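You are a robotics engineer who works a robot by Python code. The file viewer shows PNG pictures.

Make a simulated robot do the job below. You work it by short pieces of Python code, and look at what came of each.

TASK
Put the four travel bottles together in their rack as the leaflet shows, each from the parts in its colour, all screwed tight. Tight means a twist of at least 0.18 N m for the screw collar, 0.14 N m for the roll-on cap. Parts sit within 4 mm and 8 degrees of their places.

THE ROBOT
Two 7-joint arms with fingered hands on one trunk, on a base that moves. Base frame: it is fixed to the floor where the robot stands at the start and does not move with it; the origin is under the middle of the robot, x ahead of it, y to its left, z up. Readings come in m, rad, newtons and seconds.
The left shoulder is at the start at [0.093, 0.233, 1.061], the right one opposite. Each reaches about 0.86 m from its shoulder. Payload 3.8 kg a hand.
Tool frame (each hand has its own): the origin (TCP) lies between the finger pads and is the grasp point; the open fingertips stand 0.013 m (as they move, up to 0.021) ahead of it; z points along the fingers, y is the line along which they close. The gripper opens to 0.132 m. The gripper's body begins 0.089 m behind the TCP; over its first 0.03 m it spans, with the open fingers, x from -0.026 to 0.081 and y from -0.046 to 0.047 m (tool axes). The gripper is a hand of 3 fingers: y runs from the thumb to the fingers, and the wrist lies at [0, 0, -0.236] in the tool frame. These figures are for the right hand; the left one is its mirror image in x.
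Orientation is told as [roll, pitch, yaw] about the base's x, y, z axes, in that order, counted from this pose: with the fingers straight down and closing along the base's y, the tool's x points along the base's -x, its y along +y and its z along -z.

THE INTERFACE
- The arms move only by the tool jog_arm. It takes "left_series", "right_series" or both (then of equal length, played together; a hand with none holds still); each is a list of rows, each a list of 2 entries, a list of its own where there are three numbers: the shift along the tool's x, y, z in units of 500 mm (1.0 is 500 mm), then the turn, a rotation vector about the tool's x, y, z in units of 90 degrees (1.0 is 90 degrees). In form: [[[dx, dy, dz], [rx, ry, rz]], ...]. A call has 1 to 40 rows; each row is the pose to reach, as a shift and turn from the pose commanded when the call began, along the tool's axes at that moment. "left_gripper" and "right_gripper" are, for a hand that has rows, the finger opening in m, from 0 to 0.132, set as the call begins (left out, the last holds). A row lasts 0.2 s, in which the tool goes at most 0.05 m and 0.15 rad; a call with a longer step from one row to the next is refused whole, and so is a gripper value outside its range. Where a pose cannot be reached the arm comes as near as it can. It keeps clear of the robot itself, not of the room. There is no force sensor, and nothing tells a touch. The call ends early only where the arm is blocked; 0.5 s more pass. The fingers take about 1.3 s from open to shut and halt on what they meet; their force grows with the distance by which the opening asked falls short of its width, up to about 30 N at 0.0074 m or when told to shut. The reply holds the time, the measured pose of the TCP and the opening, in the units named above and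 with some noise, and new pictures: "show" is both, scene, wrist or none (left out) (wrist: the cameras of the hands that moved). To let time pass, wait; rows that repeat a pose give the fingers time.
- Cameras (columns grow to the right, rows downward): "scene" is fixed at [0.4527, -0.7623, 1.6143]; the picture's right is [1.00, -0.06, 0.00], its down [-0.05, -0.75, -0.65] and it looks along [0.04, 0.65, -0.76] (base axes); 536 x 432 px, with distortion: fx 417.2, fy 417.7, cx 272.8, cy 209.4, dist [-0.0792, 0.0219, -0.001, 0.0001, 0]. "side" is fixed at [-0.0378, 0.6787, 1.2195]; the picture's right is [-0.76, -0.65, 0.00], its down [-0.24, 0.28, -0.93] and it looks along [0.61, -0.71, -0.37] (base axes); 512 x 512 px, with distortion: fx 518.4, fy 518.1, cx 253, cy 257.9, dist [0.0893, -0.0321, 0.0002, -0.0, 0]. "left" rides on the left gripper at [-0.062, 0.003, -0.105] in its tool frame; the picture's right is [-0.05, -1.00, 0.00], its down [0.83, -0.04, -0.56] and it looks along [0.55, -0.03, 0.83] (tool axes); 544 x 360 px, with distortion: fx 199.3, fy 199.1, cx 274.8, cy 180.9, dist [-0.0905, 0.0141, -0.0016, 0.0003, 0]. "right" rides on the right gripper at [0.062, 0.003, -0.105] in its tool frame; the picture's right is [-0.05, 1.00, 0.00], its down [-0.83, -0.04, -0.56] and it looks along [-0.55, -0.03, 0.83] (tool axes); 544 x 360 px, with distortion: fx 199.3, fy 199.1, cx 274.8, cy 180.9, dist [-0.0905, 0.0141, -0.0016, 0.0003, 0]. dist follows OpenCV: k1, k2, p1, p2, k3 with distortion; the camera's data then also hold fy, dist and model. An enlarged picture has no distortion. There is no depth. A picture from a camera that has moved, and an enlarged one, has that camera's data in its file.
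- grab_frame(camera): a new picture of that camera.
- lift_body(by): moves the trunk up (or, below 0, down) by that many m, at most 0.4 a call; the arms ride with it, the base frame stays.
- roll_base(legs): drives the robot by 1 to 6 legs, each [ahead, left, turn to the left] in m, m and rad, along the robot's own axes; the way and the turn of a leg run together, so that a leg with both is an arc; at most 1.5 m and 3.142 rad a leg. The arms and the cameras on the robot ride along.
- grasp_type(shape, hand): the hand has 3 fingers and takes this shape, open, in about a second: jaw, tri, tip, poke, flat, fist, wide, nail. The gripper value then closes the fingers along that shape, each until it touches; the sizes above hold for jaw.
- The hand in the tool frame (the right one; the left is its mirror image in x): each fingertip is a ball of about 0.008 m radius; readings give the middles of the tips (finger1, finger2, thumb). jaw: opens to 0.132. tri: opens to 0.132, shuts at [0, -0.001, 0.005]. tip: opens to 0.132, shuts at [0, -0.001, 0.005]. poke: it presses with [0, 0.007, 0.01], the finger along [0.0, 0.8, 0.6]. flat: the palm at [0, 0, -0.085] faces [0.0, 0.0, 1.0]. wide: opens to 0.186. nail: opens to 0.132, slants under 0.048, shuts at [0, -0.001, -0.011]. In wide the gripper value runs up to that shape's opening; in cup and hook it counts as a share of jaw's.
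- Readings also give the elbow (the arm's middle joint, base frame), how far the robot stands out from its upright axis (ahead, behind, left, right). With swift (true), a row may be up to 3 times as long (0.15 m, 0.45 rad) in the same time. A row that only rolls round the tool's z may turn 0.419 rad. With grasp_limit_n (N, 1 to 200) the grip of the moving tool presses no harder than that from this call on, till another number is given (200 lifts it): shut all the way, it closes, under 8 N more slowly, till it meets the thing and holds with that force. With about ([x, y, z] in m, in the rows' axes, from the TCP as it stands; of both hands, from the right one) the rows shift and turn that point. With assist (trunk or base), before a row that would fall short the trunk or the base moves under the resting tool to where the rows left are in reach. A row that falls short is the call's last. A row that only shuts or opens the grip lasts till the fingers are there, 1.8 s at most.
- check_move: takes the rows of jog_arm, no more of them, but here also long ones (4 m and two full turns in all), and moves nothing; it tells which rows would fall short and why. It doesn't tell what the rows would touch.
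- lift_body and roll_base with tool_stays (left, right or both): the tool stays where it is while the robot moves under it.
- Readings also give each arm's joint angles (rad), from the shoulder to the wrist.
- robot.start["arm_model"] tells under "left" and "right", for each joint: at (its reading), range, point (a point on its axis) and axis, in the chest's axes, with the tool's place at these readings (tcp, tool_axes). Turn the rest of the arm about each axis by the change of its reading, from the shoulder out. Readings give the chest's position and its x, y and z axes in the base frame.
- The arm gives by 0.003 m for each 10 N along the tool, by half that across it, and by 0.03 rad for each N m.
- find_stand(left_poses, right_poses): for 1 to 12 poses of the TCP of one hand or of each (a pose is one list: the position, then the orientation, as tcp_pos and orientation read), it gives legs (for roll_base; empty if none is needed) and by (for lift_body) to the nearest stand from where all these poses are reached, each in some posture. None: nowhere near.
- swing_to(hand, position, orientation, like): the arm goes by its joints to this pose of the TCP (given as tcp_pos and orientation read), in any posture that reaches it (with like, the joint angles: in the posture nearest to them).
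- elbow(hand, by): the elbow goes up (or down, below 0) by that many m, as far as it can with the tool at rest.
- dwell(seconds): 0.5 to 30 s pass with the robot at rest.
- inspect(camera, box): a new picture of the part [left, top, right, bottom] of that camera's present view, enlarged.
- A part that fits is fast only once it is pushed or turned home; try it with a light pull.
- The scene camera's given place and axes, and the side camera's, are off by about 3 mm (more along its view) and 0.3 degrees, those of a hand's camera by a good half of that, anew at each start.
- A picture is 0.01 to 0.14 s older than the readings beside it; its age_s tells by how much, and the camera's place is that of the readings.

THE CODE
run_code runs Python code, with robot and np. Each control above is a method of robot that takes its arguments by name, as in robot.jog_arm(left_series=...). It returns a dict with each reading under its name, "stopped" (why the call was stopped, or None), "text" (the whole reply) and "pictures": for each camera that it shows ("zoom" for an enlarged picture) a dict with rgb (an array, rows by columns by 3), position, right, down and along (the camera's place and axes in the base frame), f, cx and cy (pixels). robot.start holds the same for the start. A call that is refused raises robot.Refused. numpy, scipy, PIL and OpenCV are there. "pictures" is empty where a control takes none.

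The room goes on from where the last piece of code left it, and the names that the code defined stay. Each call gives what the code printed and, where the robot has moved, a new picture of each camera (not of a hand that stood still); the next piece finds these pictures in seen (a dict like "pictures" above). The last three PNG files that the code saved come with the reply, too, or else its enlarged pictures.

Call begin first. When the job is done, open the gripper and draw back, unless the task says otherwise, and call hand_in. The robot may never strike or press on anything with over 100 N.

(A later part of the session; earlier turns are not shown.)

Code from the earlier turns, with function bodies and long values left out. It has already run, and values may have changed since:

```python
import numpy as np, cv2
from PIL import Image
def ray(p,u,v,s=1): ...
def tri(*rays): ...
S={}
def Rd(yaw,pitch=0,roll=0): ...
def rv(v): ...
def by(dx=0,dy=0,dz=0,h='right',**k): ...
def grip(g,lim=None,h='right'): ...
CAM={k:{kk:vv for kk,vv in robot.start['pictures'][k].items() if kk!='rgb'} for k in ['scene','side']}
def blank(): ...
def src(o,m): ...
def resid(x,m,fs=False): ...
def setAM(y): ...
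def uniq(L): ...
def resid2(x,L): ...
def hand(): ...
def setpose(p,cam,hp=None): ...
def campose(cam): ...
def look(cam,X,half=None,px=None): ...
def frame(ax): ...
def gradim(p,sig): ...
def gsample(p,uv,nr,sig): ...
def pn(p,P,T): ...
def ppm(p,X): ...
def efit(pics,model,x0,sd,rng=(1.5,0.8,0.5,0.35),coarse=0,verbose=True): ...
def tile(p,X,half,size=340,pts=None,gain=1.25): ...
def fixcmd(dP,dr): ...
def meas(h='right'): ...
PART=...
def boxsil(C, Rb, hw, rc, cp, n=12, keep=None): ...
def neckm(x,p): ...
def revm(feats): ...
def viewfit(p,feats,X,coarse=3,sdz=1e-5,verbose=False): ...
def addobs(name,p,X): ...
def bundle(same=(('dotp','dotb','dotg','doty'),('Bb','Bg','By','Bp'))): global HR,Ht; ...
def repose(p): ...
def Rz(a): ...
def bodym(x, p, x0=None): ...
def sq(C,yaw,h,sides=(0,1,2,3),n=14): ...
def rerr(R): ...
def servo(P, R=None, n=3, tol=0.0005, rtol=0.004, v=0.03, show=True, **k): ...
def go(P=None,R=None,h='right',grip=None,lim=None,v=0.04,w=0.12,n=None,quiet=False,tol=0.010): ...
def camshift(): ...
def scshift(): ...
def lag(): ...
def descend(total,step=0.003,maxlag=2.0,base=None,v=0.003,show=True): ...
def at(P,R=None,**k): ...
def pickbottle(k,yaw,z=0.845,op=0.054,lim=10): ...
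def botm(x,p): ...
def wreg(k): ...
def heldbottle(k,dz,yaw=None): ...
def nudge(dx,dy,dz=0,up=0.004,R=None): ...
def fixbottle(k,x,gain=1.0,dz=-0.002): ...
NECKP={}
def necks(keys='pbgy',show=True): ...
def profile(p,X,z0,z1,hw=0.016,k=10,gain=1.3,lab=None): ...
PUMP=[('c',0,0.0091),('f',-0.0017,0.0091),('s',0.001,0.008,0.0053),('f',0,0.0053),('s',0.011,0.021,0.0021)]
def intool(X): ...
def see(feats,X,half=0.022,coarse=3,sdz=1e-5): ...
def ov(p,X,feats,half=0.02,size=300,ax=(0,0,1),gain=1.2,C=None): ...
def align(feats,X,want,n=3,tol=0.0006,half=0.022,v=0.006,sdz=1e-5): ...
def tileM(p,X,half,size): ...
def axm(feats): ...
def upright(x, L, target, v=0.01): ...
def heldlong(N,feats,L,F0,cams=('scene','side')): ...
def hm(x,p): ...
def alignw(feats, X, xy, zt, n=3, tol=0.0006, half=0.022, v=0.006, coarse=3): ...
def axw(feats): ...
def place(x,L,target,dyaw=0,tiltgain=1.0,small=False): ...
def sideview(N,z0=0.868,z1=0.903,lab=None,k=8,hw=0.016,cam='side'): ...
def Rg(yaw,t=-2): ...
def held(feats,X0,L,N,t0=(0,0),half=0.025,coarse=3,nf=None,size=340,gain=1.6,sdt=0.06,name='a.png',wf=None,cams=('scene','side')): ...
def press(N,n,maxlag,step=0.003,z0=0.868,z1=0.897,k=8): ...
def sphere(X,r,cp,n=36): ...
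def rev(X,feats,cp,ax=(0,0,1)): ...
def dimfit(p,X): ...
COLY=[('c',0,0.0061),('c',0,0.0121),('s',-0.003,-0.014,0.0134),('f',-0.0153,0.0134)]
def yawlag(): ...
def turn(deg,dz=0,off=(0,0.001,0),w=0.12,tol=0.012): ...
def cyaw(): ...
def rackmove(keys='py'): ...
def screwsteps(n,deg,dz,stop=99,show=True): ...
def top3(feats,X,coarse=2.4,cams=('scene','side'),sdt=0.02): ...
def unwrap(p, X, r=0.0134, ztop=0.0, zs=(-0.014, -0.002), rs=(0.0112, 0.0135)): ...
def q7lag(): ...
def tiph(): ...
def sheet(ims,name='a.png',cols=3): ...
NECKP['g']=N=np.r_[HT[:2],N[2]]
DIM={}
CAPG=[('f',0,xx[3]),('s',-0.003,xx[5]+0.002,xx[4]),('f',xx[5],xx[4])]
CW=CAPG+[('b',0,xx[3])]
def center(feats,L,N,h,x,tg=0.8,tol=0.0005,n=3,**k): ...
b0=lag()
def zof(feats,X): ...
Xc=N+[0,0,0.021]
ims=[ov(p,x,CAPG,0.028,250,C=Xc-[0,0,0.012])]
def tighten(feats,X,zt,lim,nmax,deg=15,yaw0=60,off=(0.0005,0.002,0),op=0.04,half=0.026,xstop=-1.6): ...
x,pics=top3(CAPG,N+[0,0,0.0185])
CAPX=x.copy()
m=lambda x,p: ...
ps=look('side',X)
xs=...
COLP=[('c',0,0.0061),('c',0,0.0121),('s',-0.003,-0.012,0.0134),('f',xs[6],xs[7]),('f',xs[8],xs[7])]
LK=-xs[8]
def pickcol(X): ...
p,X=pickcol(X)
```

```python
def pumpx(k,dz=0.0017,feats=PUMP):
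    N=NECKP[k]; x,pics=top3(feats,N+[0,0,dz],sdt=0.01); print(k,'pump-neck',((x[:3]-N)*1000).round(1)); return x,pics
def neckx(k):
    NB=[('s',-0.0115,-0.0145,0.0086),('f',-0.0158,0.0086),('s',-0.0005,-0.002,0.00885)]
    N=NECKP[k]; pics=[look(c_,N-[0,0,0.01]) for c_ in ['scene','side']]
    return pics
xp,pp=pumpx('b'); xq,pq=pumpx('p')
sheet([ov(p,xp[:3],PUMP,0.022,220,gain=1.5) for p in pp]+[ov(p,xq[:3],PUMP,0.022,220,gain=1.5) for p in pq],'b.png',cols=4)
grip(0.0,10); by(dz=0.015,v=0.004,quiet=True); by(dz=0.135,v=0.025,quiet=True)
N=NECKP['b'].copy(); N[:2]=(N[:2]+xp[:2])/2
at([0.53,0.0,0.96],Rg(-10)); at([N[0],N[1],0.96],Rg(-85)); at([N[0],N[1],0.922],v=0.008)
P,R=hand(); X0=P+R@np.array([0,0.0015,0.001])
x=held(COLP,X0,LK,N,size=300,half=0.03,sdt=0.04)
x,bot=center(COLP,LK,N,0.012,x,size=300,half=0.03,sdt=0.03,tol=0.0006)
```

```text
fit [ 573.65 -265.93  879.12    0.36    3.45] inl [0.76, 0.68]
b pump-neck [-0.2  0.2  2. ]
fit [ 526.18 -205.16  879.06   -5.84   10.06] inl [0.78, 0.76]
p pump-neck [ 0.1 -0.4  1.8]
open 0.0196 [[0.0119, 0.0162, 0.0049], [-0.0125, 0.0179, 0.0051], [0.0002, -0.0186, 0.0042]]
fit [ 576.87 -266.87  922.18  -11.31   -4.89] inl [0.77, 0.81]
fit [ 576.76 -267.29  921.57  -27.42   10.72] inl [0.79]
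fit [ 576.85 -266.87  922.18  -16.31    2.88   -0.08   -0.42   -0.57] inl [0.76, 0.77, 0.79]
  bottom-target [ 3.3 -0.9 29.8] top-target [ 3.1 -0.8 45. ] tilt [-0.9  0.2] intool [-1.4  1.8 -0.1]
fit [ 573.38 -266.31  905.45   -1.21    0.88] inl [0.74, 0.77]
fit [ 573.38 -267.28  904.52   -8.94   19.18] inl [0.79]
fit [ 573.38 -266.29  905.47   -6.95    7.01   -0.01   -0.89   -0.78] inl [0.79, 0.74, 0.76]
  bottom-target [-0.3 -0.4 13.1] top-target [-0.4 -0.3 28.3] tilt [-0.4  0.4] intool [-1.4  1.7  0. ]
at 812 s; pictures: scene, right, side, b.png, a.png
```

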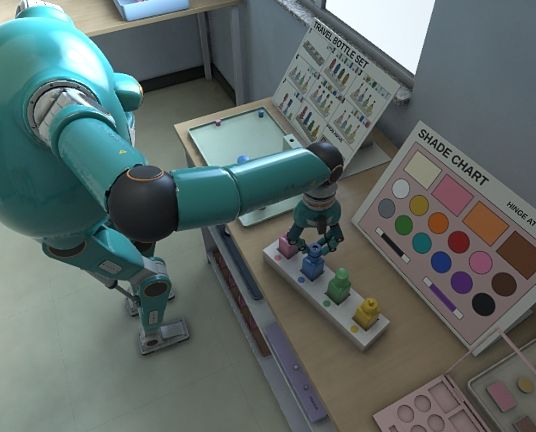

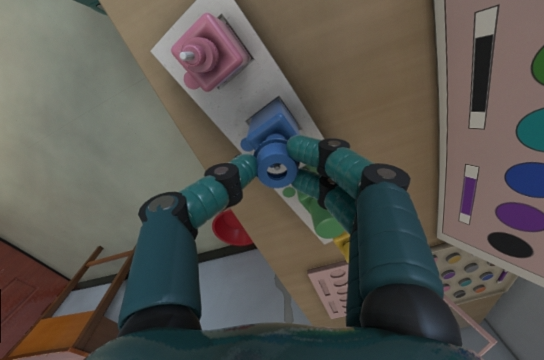

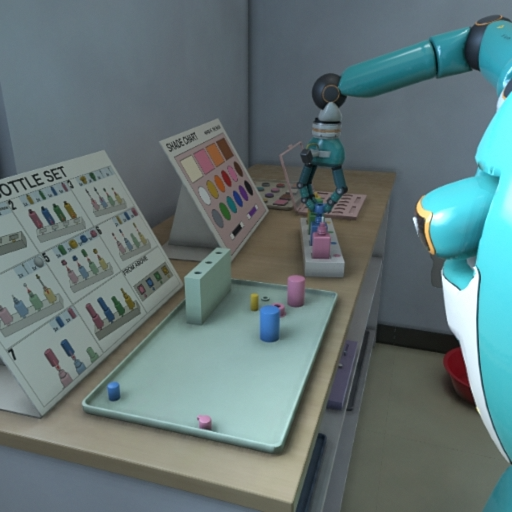

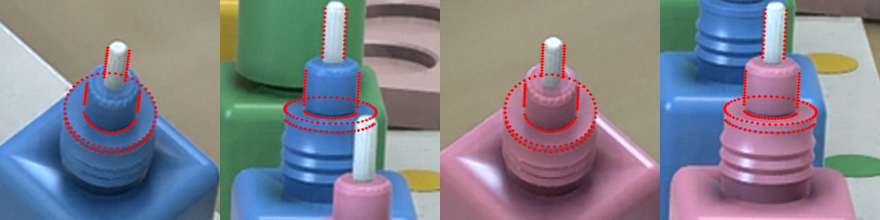

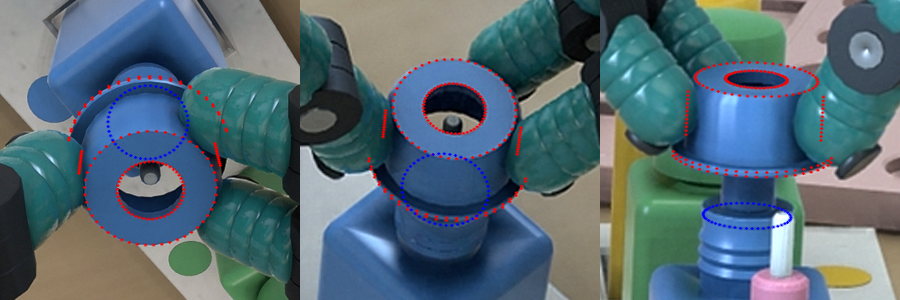

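```python
def seatcol(N,x,expect=0.0063):
    e=(N-x[:3])[:2]; by(e[0],e[1],-0.002,quiet=True); b0=lag(); left=x[2]-0.002-N[2]-expect
    by(dz=-0.006,v=0.002,quiet=True); b0=(b0+lag())/2; left-=0.006; print('base',b0)
    while left>-0.0035:
        s=0.003 if left>0.004 else 0.0015
        by(dz=-s,v=0.001,quiet=True); left-=s; l=lag()-b0; print('%.1f'%(left*1000),l.round(1),end=' ')
        if l[2]>2.3: break
    print(); xx,p=zof(COLP,N+[0,0,max(expect,expect+left+0.001*l[2])]); print('top-neck',((xx-N)*1000).round(1)); return b0,xx,p
b0,xx,p=seatcol(N,x); ims=[ov(p,xx,COLP,0.028,280,gain=1.5)]
def firstturn(N,xx,b0,off):
    d=min(150,np.degrees(2.8-S['right_joint angles'][6]))
    for i in range(4):
        turn(-d/4,-0.003*d/4/360,off=off); l=lag()-b0
        print(round(cyaw()),'lag',l.round(1),'yawlag %.1f'%yawlag(),'q7',S['right_joint angles'][6],[t[1] for t in S['right_fingertips']])
    xx,p=zof(COLP,xx-[0,0,0.001]); print('top-neck',((xx-N)*1000).round(1)); return xx,p
if xx[2]-N[2]<0.008:
    xx,p=firstturn(N,xx,b0,(-0.0014,0.0017,0)); ims.append(ov(p,xx,COLP,0.028,280,gain=1.5))
sheet(ims)
```

```text
base [ 1.0411 -0.4688 -0.0027]
11.0 [ 0.8 -0.4  0.6] 8.0 [ 0.3 -0.6 -0.3] 5.0 [-0.1 -0.9 -0.2] 2.0 [-0.5 -1.1 -0.4] 0.5 [-0.5 -0.1  0.2] -1.0 [ 0.1 -0.2  1.4] -2.5 [ 0.1 -0.   2.7] 
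top-neck [ 0.6 -0.1  6.6]
-117 lag [0.6 0.1 2.2] yawlag 0.7 q7 1.131 [0.0143, 0.0179, -0.0173]
-149 lag [ 0.4 -1.   2.6] yawlag 4.2 q7 1.689 [0.0143, 0.0179, -0.0173]
179 lag [-0.  -0.8  2. ] yawlag 0.6 q7 2.248 [0.0143, 0.0179, -0.0173]
147 lag [-0.4 -0.6  1.8] yawlag 0.1 q7 2.794 [0.0143, 0.0179, -0.0173]
top-neck [-0.1 -0.6  5.5]
at 828 s; pictures: scene, right, side, a.png
```

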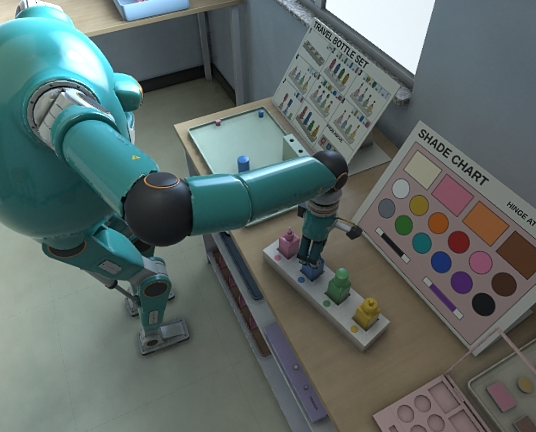

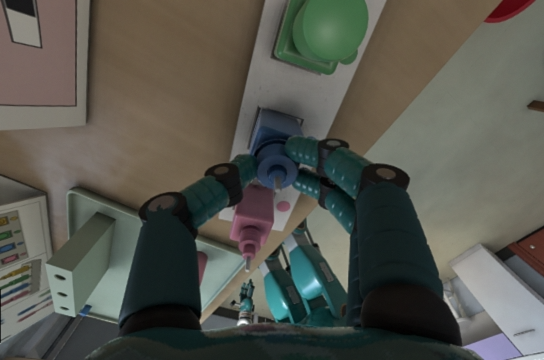

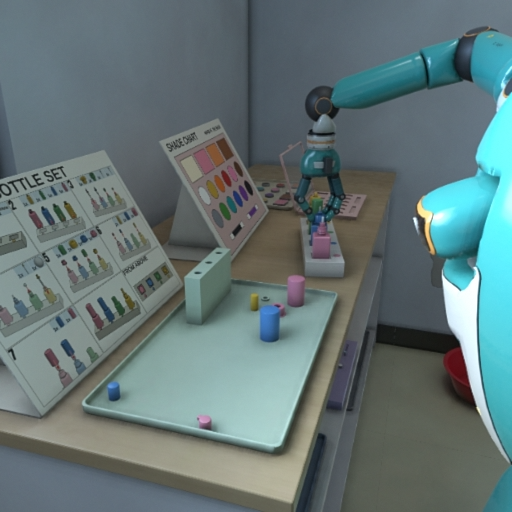

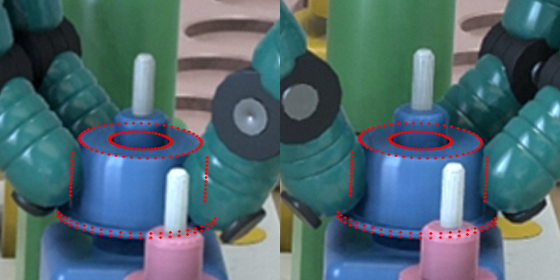

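```python
x=tighten(COLP[:3],xx,0.8828,26,15,yaw0=70,off=(0.0,0.0022,0),op=0.038,half=0.022,xstop=-2.0)
```

```text
open 0.0373 [[0.0114, 0.0282, 0.0061], [-0.0121, 0.0271, 0.0042], [-0.0001, -0.0281, 0.0043]]
fit [ 574.75 -267.88  882.61] inl [0.81]
  in tool [ 0.1  3.5 -1.8]
   e [-1.3  0.4  1.8]
fit [ 573.54 -267.67  882.6 ] inl [0.8]
  in tool [-0.4  2.  -0.9]
   e [0.3 0.3 0.4]
open 0.0171 [[0.0122, 0.0179, 0.0064], [-0.0114, 0.0196, 0.0051], [-0.0003, -0.0156, 0.0031]]
70 yl 0.1 lag [ 0.2 -0.4 -0.8] q7 -2.169 dx [0. 0. 0.] [0.0179, 0.0196, -0.0156]
55 yl -0.8 lag [-0.1 -1.1 -0.6] q7 -1.904 dx [ 0.   0.  -0.1] [0.0179, 0.0188, -0.0156]
40 yl -2.1 lag [ 0.5 -0.6 -0.5] q7 -1.646 dx [ 0.   0.  -0.3] [0.0162, 0.0188, -0.0156]
25 yl -1.6 lag [-0.2 -1.  -0.1] q7 -1.382 dx [-0.  -0.2 -0.3] [0.0163, 0.0188, -0.0162]
10 yl -3.6 lag [-0.  -1.  -0.5] q7 -1.117 dx [-0.1 -0.2 -0.2] [0.0163, 0.0188, -0.0162]
-5 yl -3.3 lag [ 1.3 -0.9  0.4] q7 -0.859 dx [-0.3 -0.5  0. ] [0.0163, 0.0188, -0.0162]
-20 yl -0.3 lag [ 1.2 -1.1 -0.2] q7 -0.593 dx [-0.3 -0.5 -0. ] [0.0163, 0.0188, -0.0162]
-35 yl -2.4 lag [ 1.  -1.4 -0.9] q7 -0.328 dx [-0.5 -0.5  0.3] [0.0163, 0.0188, -0.0162]
-50 yl 1.6 lag [ 1.5 -1.9 -0.7] q7 -0.07 dx [-0.5 -0.5  0.1] [0.0163, 0.0188, -0.0162]
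-65 yl 0.3 lag [ 1.1 -0.  -0.8] q7 0.194 dx [-0.5 -0.5  0.1] [0.0163, 0.0188, -0.0162]
-80 yl 9.2 lag [ 0.8  0.6 -0.4] q7 0.452 dx [-0.6 -0.4 -0.1] [0.0163, 0.0188, -0.0162]
-95 yl 4.5 lag [ 0.7  0.4 -0.4] q7 0.724 dx [-2.6 -0.8 -0.8] [0.0137, 0.0188, -0.0162]
rack [array([-0.3, -0.2]), array([-0.5, -0.4])]
at 851 s; pictures: scene, right, side, a.png
```

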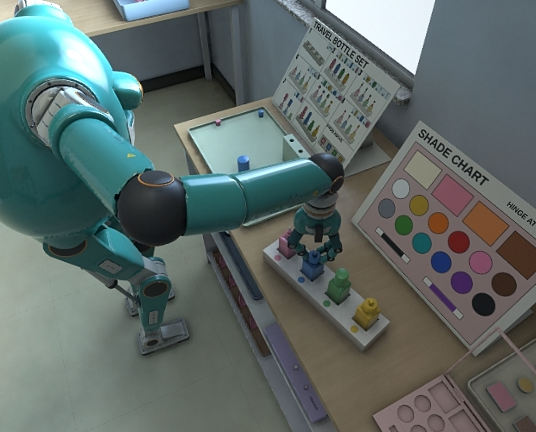

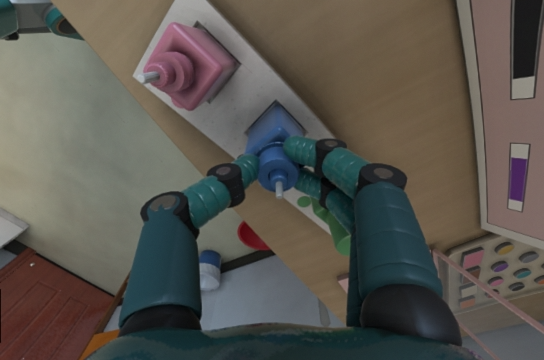

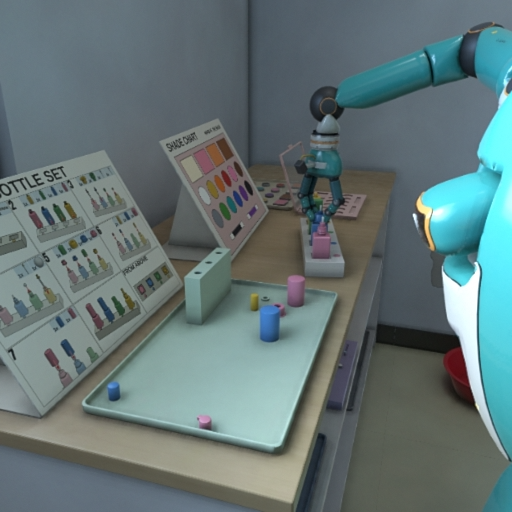

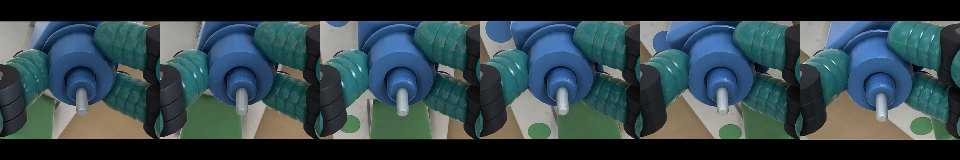

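```python
x=tighten(COLP[:3],x,0.882,26,3,deg=9,yaw0=-50,off=(0.0,0.0022,0),op=0.038,half=0.022,xstop=-1.8)
grip(0.04); by(dz=0.035,v=0.006,quiet=True); by(dz=0.035,quiet=True)
X=np.r_[PART['colp'][:2],0.7985]
at([X[0],X[1],0.95],Rg(-45)); at([X[0],X[1],0.875],v=0.02)
xb_,pb=top3(COLP,NECKP['b']+[0,0,0.004]); print('blue collar',(xb_[:3]-NECKP['b'])*1000)
p,X=see(COLP,X,coarse=5)
for n in ['overp','overb','bulb']:
    v=PART[n]-PART['colp']; print(n,round(np.linalg.norm(v[:2])*1000),round(np.degrees(np.arctan2(v[1],v[0]))))
sheet([ov(q,xb_[:3],COLP,0.025,260) for q in pb]+[ov(p,X,COLP,0.025,260)],'b.png')
```

```text
open 0.0385 [[0.0114, 0.0269, 0.0051], [-0.0115, 0.0281, 0.0051], [-0.0006, -0.0282, 0.0045]]
fit [ 573.1  -266.17  882.92] inl [0.8]
  in tool [ 1.   2.8 -1.5]
   e [-0.2  1.2  0.5]
fit [ 572.58 -266.29  882.92] inl [0.72]
  in tool [ 0.4  2.1 -0.3]
   e [-0.3  0.3 -0.6]
open 0.0173 [[0.0123, 0.0178, 0.0062], [-0.0124, 0.0163, 0.0045], [0.0, -0.0167, 0.004]]
-50 yl -3.7 lag [ 1.  -0.1  0.3] q7 -0.054 dx [0. 0. 0.] [0.0178, 0.0163, -0.0167]
-59 yl 3.6 lag [ 1.1 -0.2  0.1] q7 0.096 dx [-0.3  0.6 -0.1] [0.0158, 0.0172, -0.0163]
-68 yl 11.9 lag [ 0.9 -0.4 -0.1] q7 0.243 dx [ 0.1  0.7 -0.3] [0.0158, 0.0175, -0.0169]
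-77 yl 3.1 lag [0.7 0.  0.2] q7 0.41 dx [-2.5  0.6  0. ] [0.014, 0.0185, -0.0151]
rack [array([-0.3, -0.2]), array([-0.5, -0.4])]
open 0.0406 [[0.0116, 0.0279, 0.0048], [-0.0119, 0.0282, 0.0042], [0.0002, -0.0291, 0.0043]]
fit [ 573.35 -266.26  881.32   -5.78  -14.29] inl [0.8, 0.68]
blue collar [-0.5325 -0.1173  4.1755]
fit [465.64  19.4  798.5 ] inl [0.8]
  in tool [ 2.1 -2.6 75.3]
overp 55 -90
overb 84 119
bulb 44 20
at 868 s; pictures: scene, right, side, a.png, b.png
```

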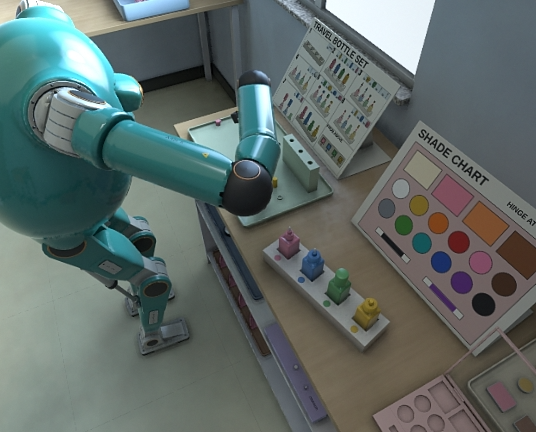

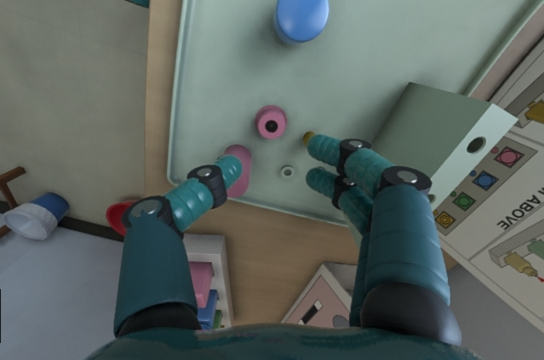

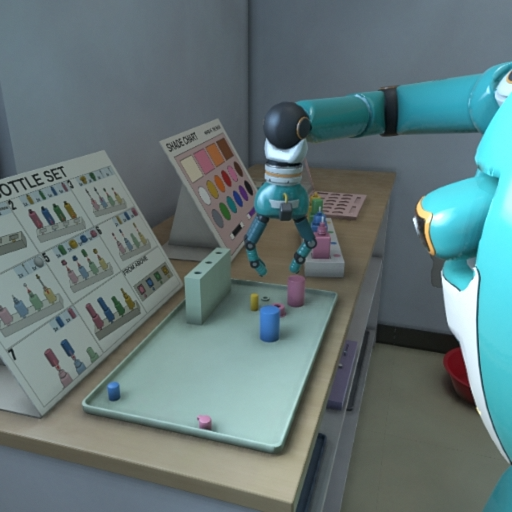

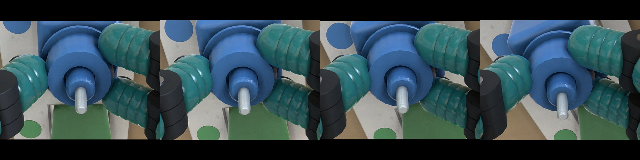

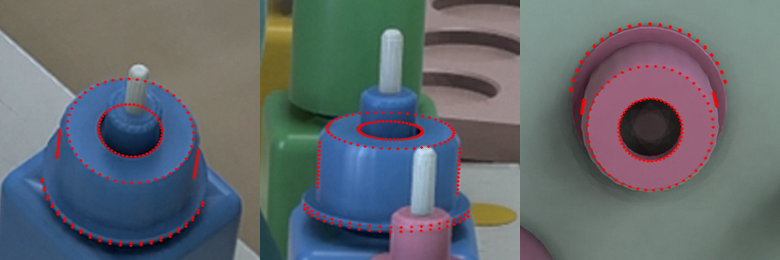

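```python
go(R=Rg(65),quiet=True)
p,X=pickcol(X); i0=ov(p,X,COLP,0.035,260)
grip(0.0,10); by(dz=0.015,v=0.004,quiet=True); by(dz=0.135,v=0.025,quiet=True)
xp,pp=pumpx('p')
N=NECKP['p'].copy(); N[:2]=(N[:2]+xp[:2])/2
at([N[0],N[1],0.955],Rg(-85),w=0.1); at([N[0],N[1],0.922],v=0.008)
P,R=hand(); X0=P+R@np.array([0,0.0015,0.001])
x=held(COLP,X0,LK,N,size=300,half=0.03,sdt=0.04)
x,bot=center(COLP,LK,N,0.012,x,size=300,half=0.03,sdt=0.03,tol=0.0006)
```

```text
fit [467.78  18.74 798.5 ] inl [0.89]
  in tool [-0.4 -2.  76.4]
   e [  1.1  -0.  -63.1]
fit [467.07  18.11 798.5 ] inl [0.84]
  in tool [ 1.4  0.9 12.7]
   e [-0.5 -1.3  0.1]
fit [467.06  18.12 798.5 ] inl [0.8]
  in tool [ 1.4  0.9 12.7]
   e [ -0.5  -1.3 -13.1]
fit [467.52  17.53 798.49] inl [0.88]
  in tool [-0.3  1.4 -0.2]
   e [ 0.2  0.2 -0.3]
fit [467.78  18.01 797.57] inl [0.88]
[-0.0008  0.0014  0.0007] [[0.0116, 0.0279, 0.0048], [-0.0119, 0.0282, 0.0042], [0.0002, -0.0291, 0.0043]] [ 0.0619 -0.6683 -0.6294]
open 0.0191 [[0.0122, 0.0164, 0.0047], [-0.0123, 0.0169, 0.0049], [0.0002, -0.0185, 0.0039]]
fit [ 526.17 -205.1   879.1    -4.58    1.24] inl [0.8, 0.73]
p pump-neck [ 0.1 -0.3  1.9]
fit [ 528.36 -204.52  921.95   -9.77  -53.41] inl [0.79, 0.43]
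fit [ 527.91 -206.17  922.59  -18.48  -10.83] inl [0.81]
fit [ 528.4  -204.46  921.86  -19.27  -22.17   -0.5    -1.63    0.9 ] inl [0.77, 0.79, 0.41]
  bottom-target [ 2.6  0.8 29.4] top-target [ 2.3  0.5 44.6] tilt [-1.1 -1.3] intool [-0.9  1.9 -0.2]
fit [ 527.29 -206.12  904.81    2.56  -12.47] inl [0.79, 0.73]
fit [ 527.   -207.34  904.74   -3.04    9.58] inl [0.79]
fit [ 527.3  -206.11  904.8     0.68   -2.3    -0.31   -1.14    0.12] inl [0.78, 0.76, 0.71]
  bottom-target [ 1.2 -1.1 12.3] top-target [ 1.2 -1.2 27.6] tilt [ 0.  -0.1] intool [-0.9  1.9 -0.1]
fit [ 526.24 -205.4   904.36    4.61  -10.32] inl [0.79, 0.74]
fit [ 525.8  -206.44  903.77   -1.87   12.33] inl [0.78]
fit [ 526.26 -205.41  904.36    0.85   -0.96   -0.47   -0.88   -0.33] inl [0.76, 0.82, 0.71]
  bottom-target [ 0.1 -0.4 11.9] top-target [ 0.1 -0.5 27.1] tilt [ 0.  -0.1] intool [-0.9  1.9 -0.1]
at 893 s; pictures: scene, right, side, a.png
```

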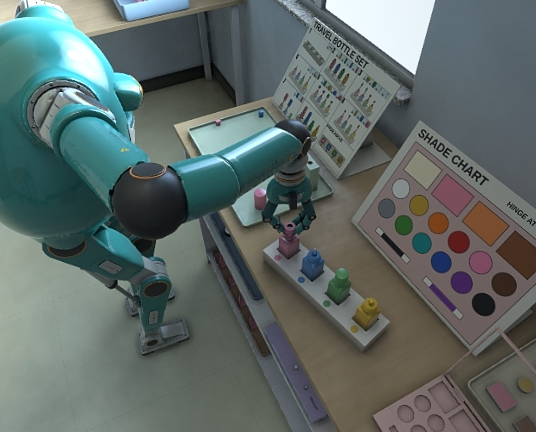

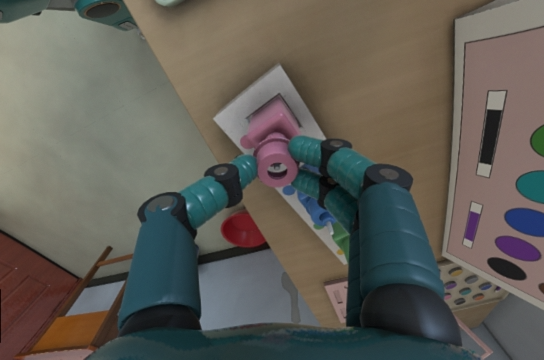

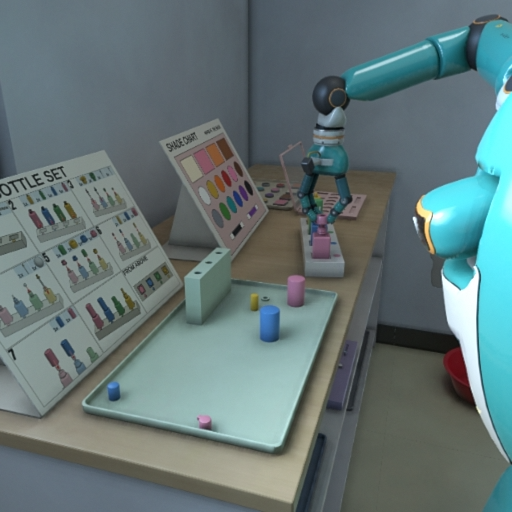

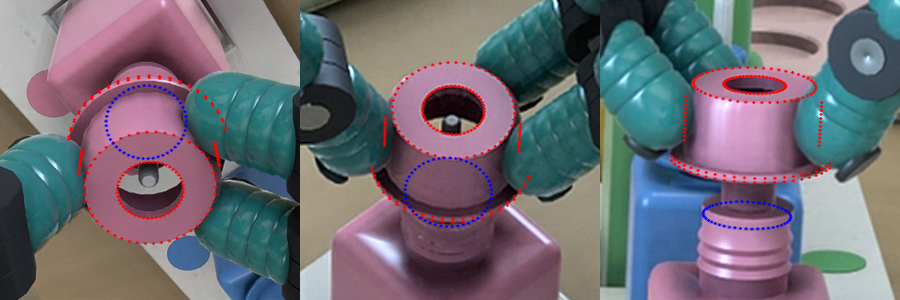

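```python
b0,xx,p=seatcol(N,x); ims=[ov(p,xx,COLP,0.028,280,gain=1.5)]
if xx[2]-N[2]<0.008:
    z1=xx[2]
    xx,p=firstturn(N,xx,b0,(-0.0009,0.0019,0)); ims.append(ov(p,xx,COLP,0.028,280,gain=1.5))
    if z1-xx[2]>0.0005:
        x=tighten(COLP[:3],xx,0.8828,26,16,yaw0=95,off=(0.0,0.0022,0),op=0.038,half=0.022,xstop=-2.0)
sheet(ims,'b.png')
```

```text
base [ 0.0896 -0.8323 -0.8446]
9.8 [-0.2  0.3  0.6] 6.8 [-0.   0.6  1.2] 3.8 [-0.5  0.3  0.5] 2.3 [-0.5  1.4  0.2] 0.8 [-0.4  1.6  0.9] -0.7 [-0.3  1.1  1.7] -2.2 [-0.6  1.1  2.7] 
top-neck [-0.5 -0.2  6.2]
-113 lag [-0.9  1.   2.2] yawlag 4.1 q7 1.344 [0.0161, 0.0176, -0.018]
-141 lag [-0.4  0.6  2.5] yawlag -4.3 q7 1.833 [0.0161, 0.0176, -0.018]
-168 lag [-0.5  0.6  1.6] yawlag 0.1 q7 2.299 [0.0161, 0.0184, -0.018]
164 lag [-0.1  0.5  2.3] yawlag 2.9 q7 2.758 [0.0161, 0.017, -0.018]
top-neck [-0.4 -0.   5.6]
open 0.0376 [[0.0112, 0.0271, 0.0047], [-0.0121, 0.0267, 0.0051], [0.0, -0.0277, 0.0049]]
fit [ 525.3  -205.52  882.85] inl [0.78]
  in tool [-0.8  2.7  0.5]
   e [-0.6  0.7 -0.8]
fit [ 525.57 -205.23  882.85] inl [0.79]
  in tool [ 0.4  0.9 -0.3]
   e [ 1.4 -0.3  0.2]
fit [ 525.68 -205.83  882.85] inl [0.82]
  in tool [-0.3  2.8  0.2]
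   e [-0.7  0.2 -0.1]
open 0.0189 [[0.0111, 0.0168, 0.005], [-0.0123, 0.0169, 0.0052], [0.0001, -0.0163, 0.0029]]
95 yl 4.9 lag [ 0.  -0.4  0.4] q7 -2.327 dx [0. 0. 0.] [0.0168, 0.0169, -0.0163]
80 yl -2.9 lag [ 0.2 -0.2  0.2] q7 -2.063 dx [ 0.   0.  -0.1] [0.0168, 0.0169, -0.0163]
65 yl 2.6 lag [ 0.6 -0.5  0.4] q7 -1.801 dx [ 0.1  0.2 -0.1] [0.0168, 0.0169, -0.0163]
50 yl 3.4 lag [-0.1 -0.6 -0.1] q7 -1.543 dx [ 0.4  0.1 -0.5] [0.0168, 0.0169, -0.0163]
35 yl -0.4 lag [-0.5 -0.6 -0.4] q7 -1.283 dx [ 0.4  0.1 -0.5] [0.0168, 0.0169, -0.0163]
20 yl 3.1 lag [-0.  -0.2 -0.3] q7 -1.025 dx [ 0.4  0.1 -0.4] [0.0168, 0.0169, -0.0163]
5 yl 4.3 lag [-0.4 -0.7 -0.6] q7 -0.766 dx [ 0.3  0.1 -0.3] [0.0168, 0.0169, -0.0163]
-10 yl -2.7 lag [ 0.2 -0.6 -0.5] q7 -0.494 dx [ 0.3  0.1 -0.3] [0.0168, 0.0169, -0.0163]
-25 yl -2.7 lag [ 0.8 -0.2  4.2] q7 -0.229 dx [ 0.1 -0.6 -0.2] [0.0168, 0.0164, -0.0163]
-40 yl -2.6 lag [ 0.4 -0.2 -0.3] q7 0.033 dx [ 0.3  0.5 -0.2] [0.0168, 0.0168, -0.0157]
-55 yl 3.7 lag [-0.4 -0.1  0.2] q7 0.293 dx [ 0.3  0.3 -0.2] [0.0168, 0.0168, -0.017]
-70 yl 6.0 lag [-0.3  1.1 -0.8] q7 0.559 dx [-2.1 -0.3  0.5] [0.0129, 0.0168, -0.017]
rack [array([-0.3, -0.2]), array([-0.5, -0.4])]
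at 934 s; pictures: scene, right, side, a.png, b.png
```

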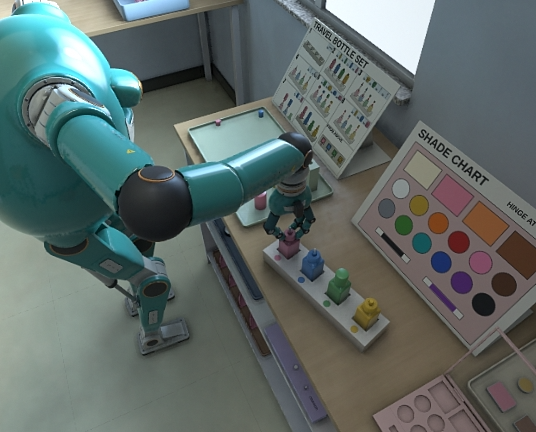

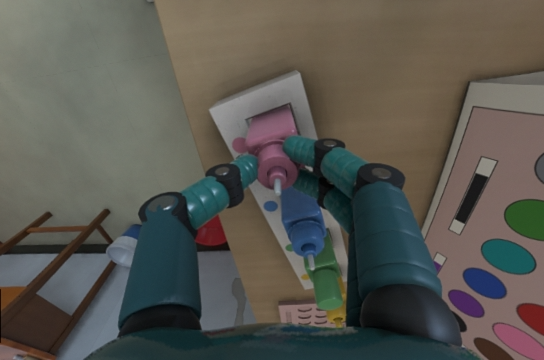

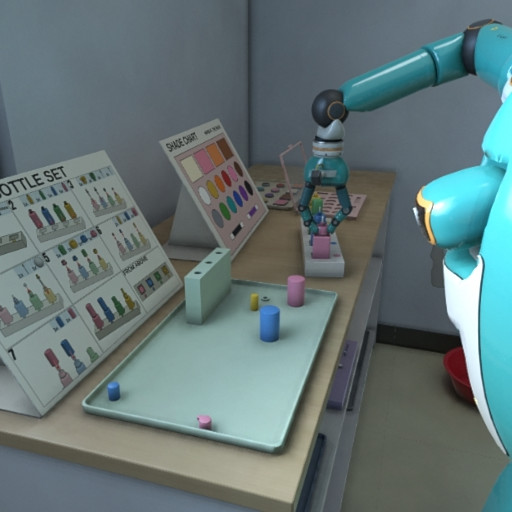

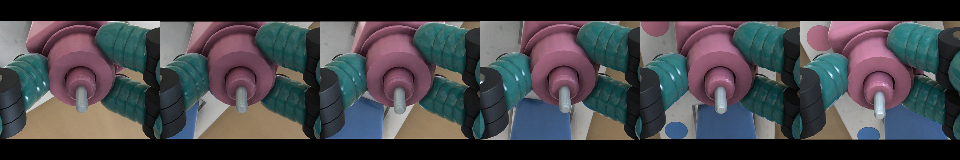

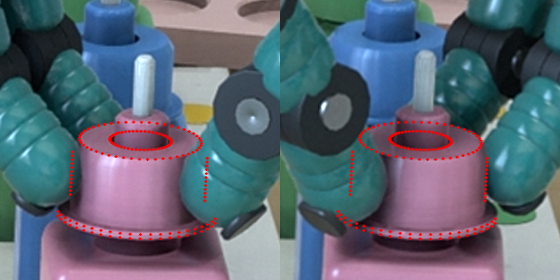

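```python
x=tighten(COLP[:3],x,0.882,26,4,deg=7,yaw0=-40,off=(0.0,0.0022,0),op=0.038,half=0.022,xstop=-1.8)
grip(0.04); by(dz=0.035,v=0.006,quiet=True); by(dz=0.02,quiet=True)
print('GREEN'); at([CAPX[0],CAPX[1],0.94],Rd(-40)); at([CAPX[0],CAPX[1],0.915],v=0.01)
p,X=alignw(CW,CAPX[:3],[0,0.002],0.888,n=1,half=0.026)
x=tighten(CW,X,0.888,24,4,deg=7,yaw0=-40,off=(0.0,0.0022,0),op=0.04,xstop=-1.8)
grip(0.04); by(dz=0.035,v=0.006,quiet=True); by(dz=0.015,quiet=True)
print('YELLOW'); X=NECKP['y']+[0.0005,0,0.005]; at([X[0],X[1],0.94],Rd(-40)); at([X[0],X[1],0.915],v=0.01)
p,X=alignw(COLY[:3],X,[0,0.002],0.8825,n=1)
x=tighten(COLY[:3],X,0.8825,26,4,deg=7,yaw0=-40,off=(0.0,0.0022,0),op=0.04,half=0.022,xstop=-1.8)
grip(0.04); by(dz=0.035,v=0.006,quiet=True); by(dz=0.03,quiet=True)
```

```text
open 0.0402 [[0.0115, 0.0276, 0.0048], [-0.0119, 0.028, 0.0048], [-0.0002, -0.0279, 0.0046]]
fit [ 524.37 -204.    881.36] inl [0.78]
  in tool [ 2.3  1.8 -0.8]
   e [-2.   1.1  1.1]
fit [ 524.18 -203.43  881.36] inl [0.8]
  in tool [-0.8  2.7  0.2]
   e [ 0.9 -0.1  0.6]
fit [ 523.76 -203.89  881.36] inl [0.79]
  in tool [1.3 1.2 0. ]
   e [-1.6  0.1  0.3]
open 0.0209 [[0.0121, 0.0181, 0.0034], [-0.0121, 0.0168, 0.0052], [0.0, -0.0161, 0.0031]]
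-40 yl 1.0 lag [ 0.6 -0.4 -0.7] q7 0.04 dx [0. 0. 0.] [0.0181, 0.0168, -0.0161]
-47 yl 2.9 lag [ 0.8  0.  -0.7] q7 0.155 dx [ 0.3 -0.2 -0.4] [0.0181, 0.0168, -0.0161]
-54 yl 7.7 lag [ 0.6 -1.3 -0.6] q7 0.279 dx [ 0.  -0.5 -0.3] [0.0175, 0.0168, -0.0161]
-61 yl 10.6 lag [ 0.5 -0.9 -0.1] q7 0.403 dx [-0.1 -0.6 -0.4] [0.0175, 0.0168, -0.0161]
-68 yl 10.8 lag [ 0.6 -1.3  0.2] q7 0.52 dx [-0.4 -0.6 -0. ] [0.0175, 0.0168, -0.0161]
rack [array([-0.3, -0.2]), array([-0.5, -0.4])]
open 0.0411 [[0.0125, 0.0276, 0.0047], [-0.012, 0.027, 0.0045], [0.0, -0.029, 0.0046]]
GREEN
fit [ 618.87 -327.72  895.62] inl [0.86]
  in tool [ 1.2 -0.1 19.3]
   e [ -2.3  -1.  -27.5]
fit [ 619.47 -328.31  895.62] inl [0.92]
  in tool [ 0.7  1.8 -8.3]
   e [-0.7  0.3  0.4]
open 0.0393 [[0.0124, 0.0284, 0.0063], [-0.012, 0.027, 0.0045], [0.0, -0.029, 0.0046]]
fit [ 621.01 -328.18  895.62] inl [0.64]
  in tool [-0.2  2.1 -7.6]
   e [ 0.1 -0.2  0. ]
open 0.0183 [[0.0121, 0.0162, 0.0057], [-0.0108, 0.0173, 0.0047], [0.0002, -0.0179, 0.0042]]
-40 yl 0.4 lag [-0.4 -1.2 -1.1] q7 -0.51 dx [0. 0. 0.] [0.0162, 0.0173, -0.0179]
-47 yl 5.7 lag [-1.  -0.4 -0.3] q7 -0.389 dx [-0.1  0.8 -0.7] [0.0162, 0.0154, -0.0168]
-54 yl 8.0 lag [-1.  -0.5 -0.2] q7 -0.269 dx [-1.4  0.5 -0.8] [0.0154, 0.0169, -0.0168]
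-61 yl 8.3 lag [-0.2  0.3  0.5] q7 -0.145 dx [-2.5  0.4 -0.8] [0.0126, 0.0169, -0.0168]
rack [array([-0.3, -0.2]), array([-0.5, -0.4])]
open 0.0401 [[0.0117, 0.0281, 0.0047], [-0.0119, 0.028, 0.0058], [0.0003, -0.0289, 0.0036]]
YELLOW
fit [ 667.86 -389.65  882.31] inl [0.88]
  in tool [ 0.2 -0.7 32.5]
   e [ -1.9  -1.8 -32.9]
fit [ 667.43 -390.29  882.31] inl [0.87]
  in tool [0.3 1.5 0.7]
   e [-0.6 -0.2 -0.7]
open 0.0401 [[0.0117, 0.0281, 0.0047], [-0.0119, 0.028, 0.0058], [0.0003, -0.0289, 0.0036]]
fit [ 667.21 -390.58  882.31] inl [0.9]
  in tool [-0.   1.4  0.7]
   e [-0.5 -0.6 -0.7]
open 0.0197 [[0.0123, 0.0176, 0.0047], [-0.0118, 0.0166, 0.0056], [0.0, -0.0175, 0.0027]]
-40 yl -5.2 lag [-0.2 -0.3 -0.2] q7 -0.817 dx [0. 0. 0.] [0.0176, 0.0166, -0.0175]
-47 yl 8.1 lag [-0.5  0.7 -0.6] q7 -0.703 dx [-1.   1.  -0.5] [0.0166, 0.0166, -0.0167]
-54 yl 13.3 lag [-0.7  0.7 -0.6] q7 -0.586 dx [-1.8  0.8 -0.8] [0.0148, 0.0179, -0.0167]
-61 yl 13.4 lag [-0.5  0.  -0.3] q7 -0.459 dx [-1.5  0.9 -0.5] [0.0148, 0.0179, -0.0167]
-68 yl 5.9 lag [-0.3 -0.4 -0. ] q7 -0.33 dx [-6.4  0.8  1.5] [0.0109, 0.0186, -0.0167]
rack [array([-0.3, -0.2]), array([-0.5, -0.4])]
open 0.0393 [[0.012, 0.0274, 0.0045], [-0.0117, 0.0278, 0.005], [0.0005, -0.0289, 0.0037]]
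at 978 s; pictures: scene, right, side, a.png
```

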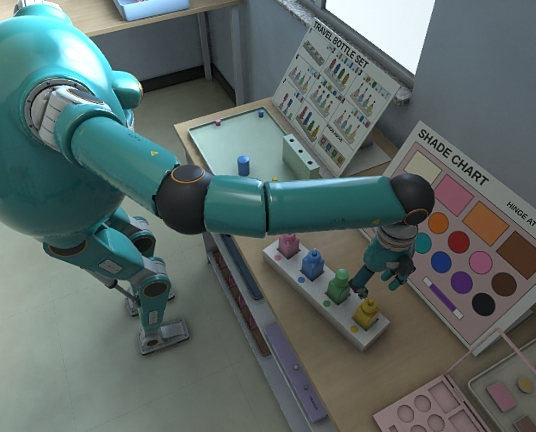

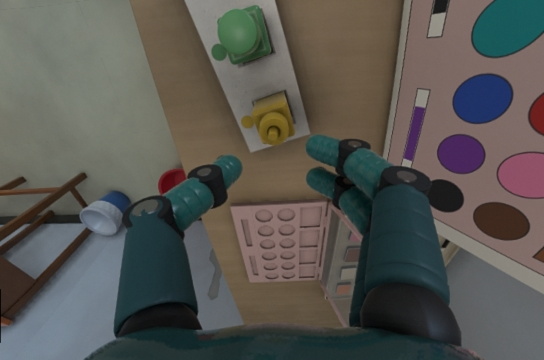

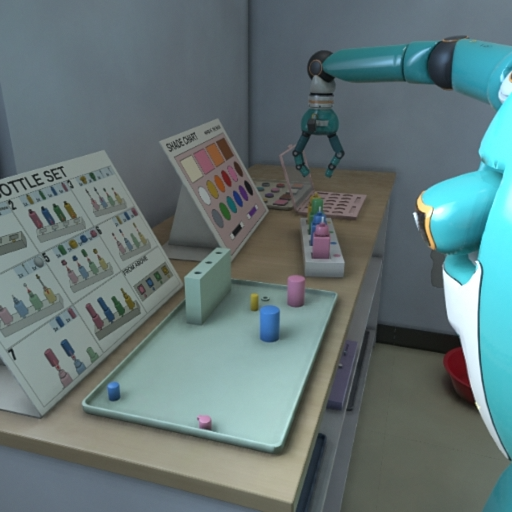

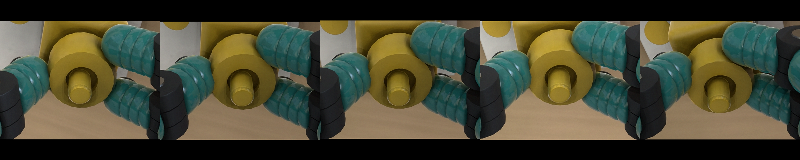

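```python
at([0.56,0.10,0.97],Rd(23),grip=0.10)
at([0.60,0.10,0.95],Rd(23,-22),v=0.02)
p=robot.grab_frame(camera='right')['pictures']['right']
L6,e=tri(ray(CAM['side'],131,236),ray(CAM['scene'],357,121)); print(L6,e)
q=look('right',L6,0.06); Image.fromarray(np.clip(cv2.resize(q['rgb'][::-1,::-1],None,fx=1.8,fy=1.8,interpolation=cv2.INTER_CUBIC)*1.4,0,255).astype(np.uint8)).save('a.png')
```

```text
[0.7316 0.1372 0.9123] [0.0097, 0.0097]
at 983 s; pictures: scene, right, side, a.png
```

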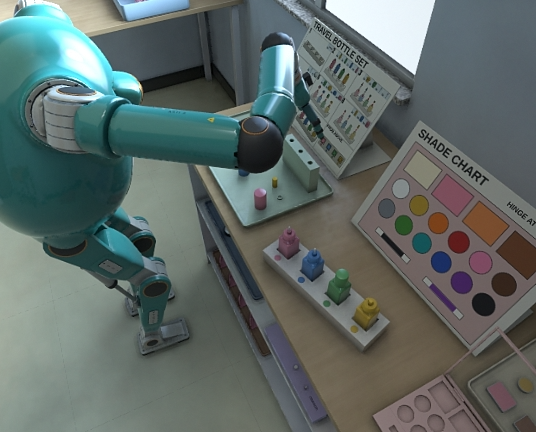

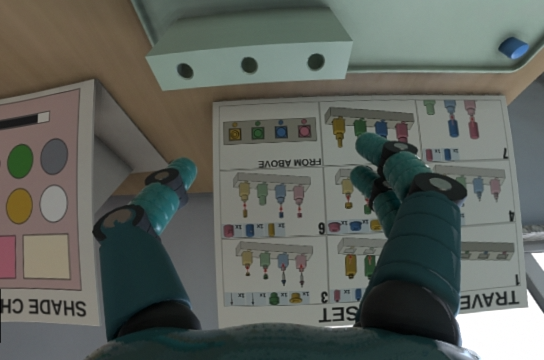

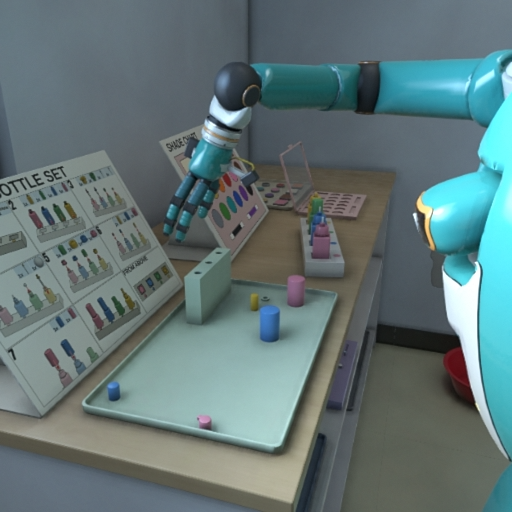

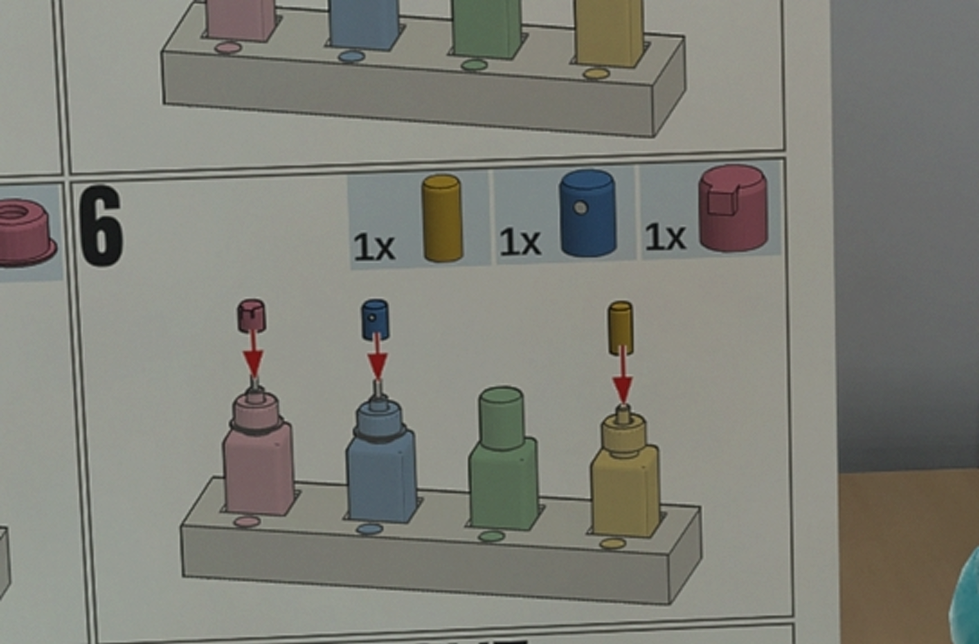

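```python
at([0.54,0.06,0.96],Rg(23,-2.5),grip=0.026)
def cyl(n):
    xx=DIM[n]; return [('f',0,xx[3]),('s',-0.003,xx[5]+0.002,xx[4]),('f',xx[5],xx[4])],[('c',0,xx[3]),('s',-0.003,xx[5]+0.002,xx[4]),('f',xx[5],xx[4])],-xx[5]
BU,BUW,LB=cyl('bulb')
NIP=[('s',-0.0015,-0.009,0.0041),('c',0,0.0031),('c',-0.0107,0.0061),('c',-0.0107,0.0121)]
xn,pn2=top3(NIP,NECKP['y']+[0,0,0.0157],sdt=0.005); print('nipple',(xn[:3]-NECKP['y'])*1000)
NIP2=[('s',-0.0015,-0.009,0.0041),('b',-0.0008,0.0038)]
xn2=efit(pn2,revm(NIP2),xn[:3],[.001,.001,.0005]); print('nipple only',(xn2-NECKP['y'])*1000)
sheet([ov(p,xn2,NIP2,0.015,240,gain=1.6) for p in pn2],'b.png')
X=DIM['bulb'][:3].copy()
at([X[0],X[1],0.87],v=0.02)
p,X=alignw(BUW,X,[0,0.003],0.83,n=1,v=0.01,half=0.025)
p,X=alignw(BUW,X,[0,0.003],0.8085,n=3,v=0.006,half=0.025)
grip(0.0,6); by(dz=0.015,v=0.004,quiet=True); by(dz=0.14,v=0.025,quiet=True)
N=xn2.copy()
at([N[0],N[1],0.965],Rg(-85,-2.5),v=0.03); at([N[0],N[1],0.928],v=0.008)
P,R=hand(); X0=P+R@np.array([0,0.003,-0.0036])
x=held(BU,X0,LB,N,size=340,half=0.03,sdt=0.08,wf=BUW,nf=[('c',0,0.0041)])
```

```text
fit [ 667.56 -389.63  892.93  -34.95  -13.63] inl [0.73, 0.64]
nipple [-1.3568 -0.5038 15.6271]
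fit [ 667.62 -389.91  892.93] inl [0.83, 1.0]
nipple only [-1.2988 -0.7765 15.6209]
fit [507.8  33.9 812.1] inl [0.8]
  in tool [-0.  -2.7 57.5]
   e [  1.3  -2.9 -39.7]
fit [507.96  33.67 812.1 ] inl [0.85]
  in tool [-0.1  2.3 17.7]
   e [0.  0.1 0.2]
fit [507.95  33.67 812.1 ] inl [0.89]
  in tool [-0.1  2.3 17.7]
   e [  0.    0.1 -21.3]
fit [507.77  33.17 812.1 ] inl [0.98]
  in tool [ 0.6  3.2 -4.2]
   e [-0.5 -0.2  0.6]
open 0.0057 [[0.012, 0.0081, 0.0052], [-0.0121, 0.0115, 0.0048], [-0.0006, -0.0116, 0.0044]]
fit [ 672.13 -389.6   931.84   12.86    9.76] inl [0.84, 0.74]
fit [ 672.46 -388.37  933.97   13.94   22.53] inl [0.79]
fit [ 672.1  -389.55  931.85    9.82   13.06    0.35    1.3     2.35] inl [0.73, 0.81, 0.75]
  bottom-target [ 4.2 -0.   9.8] top-target [ 4.5  0.4 38.9] tilt [0.6 0.7] intool [ 0.7  3.9 -5.6]
at 1001 s; pictures: scene, right, side, b.png, a.png
```

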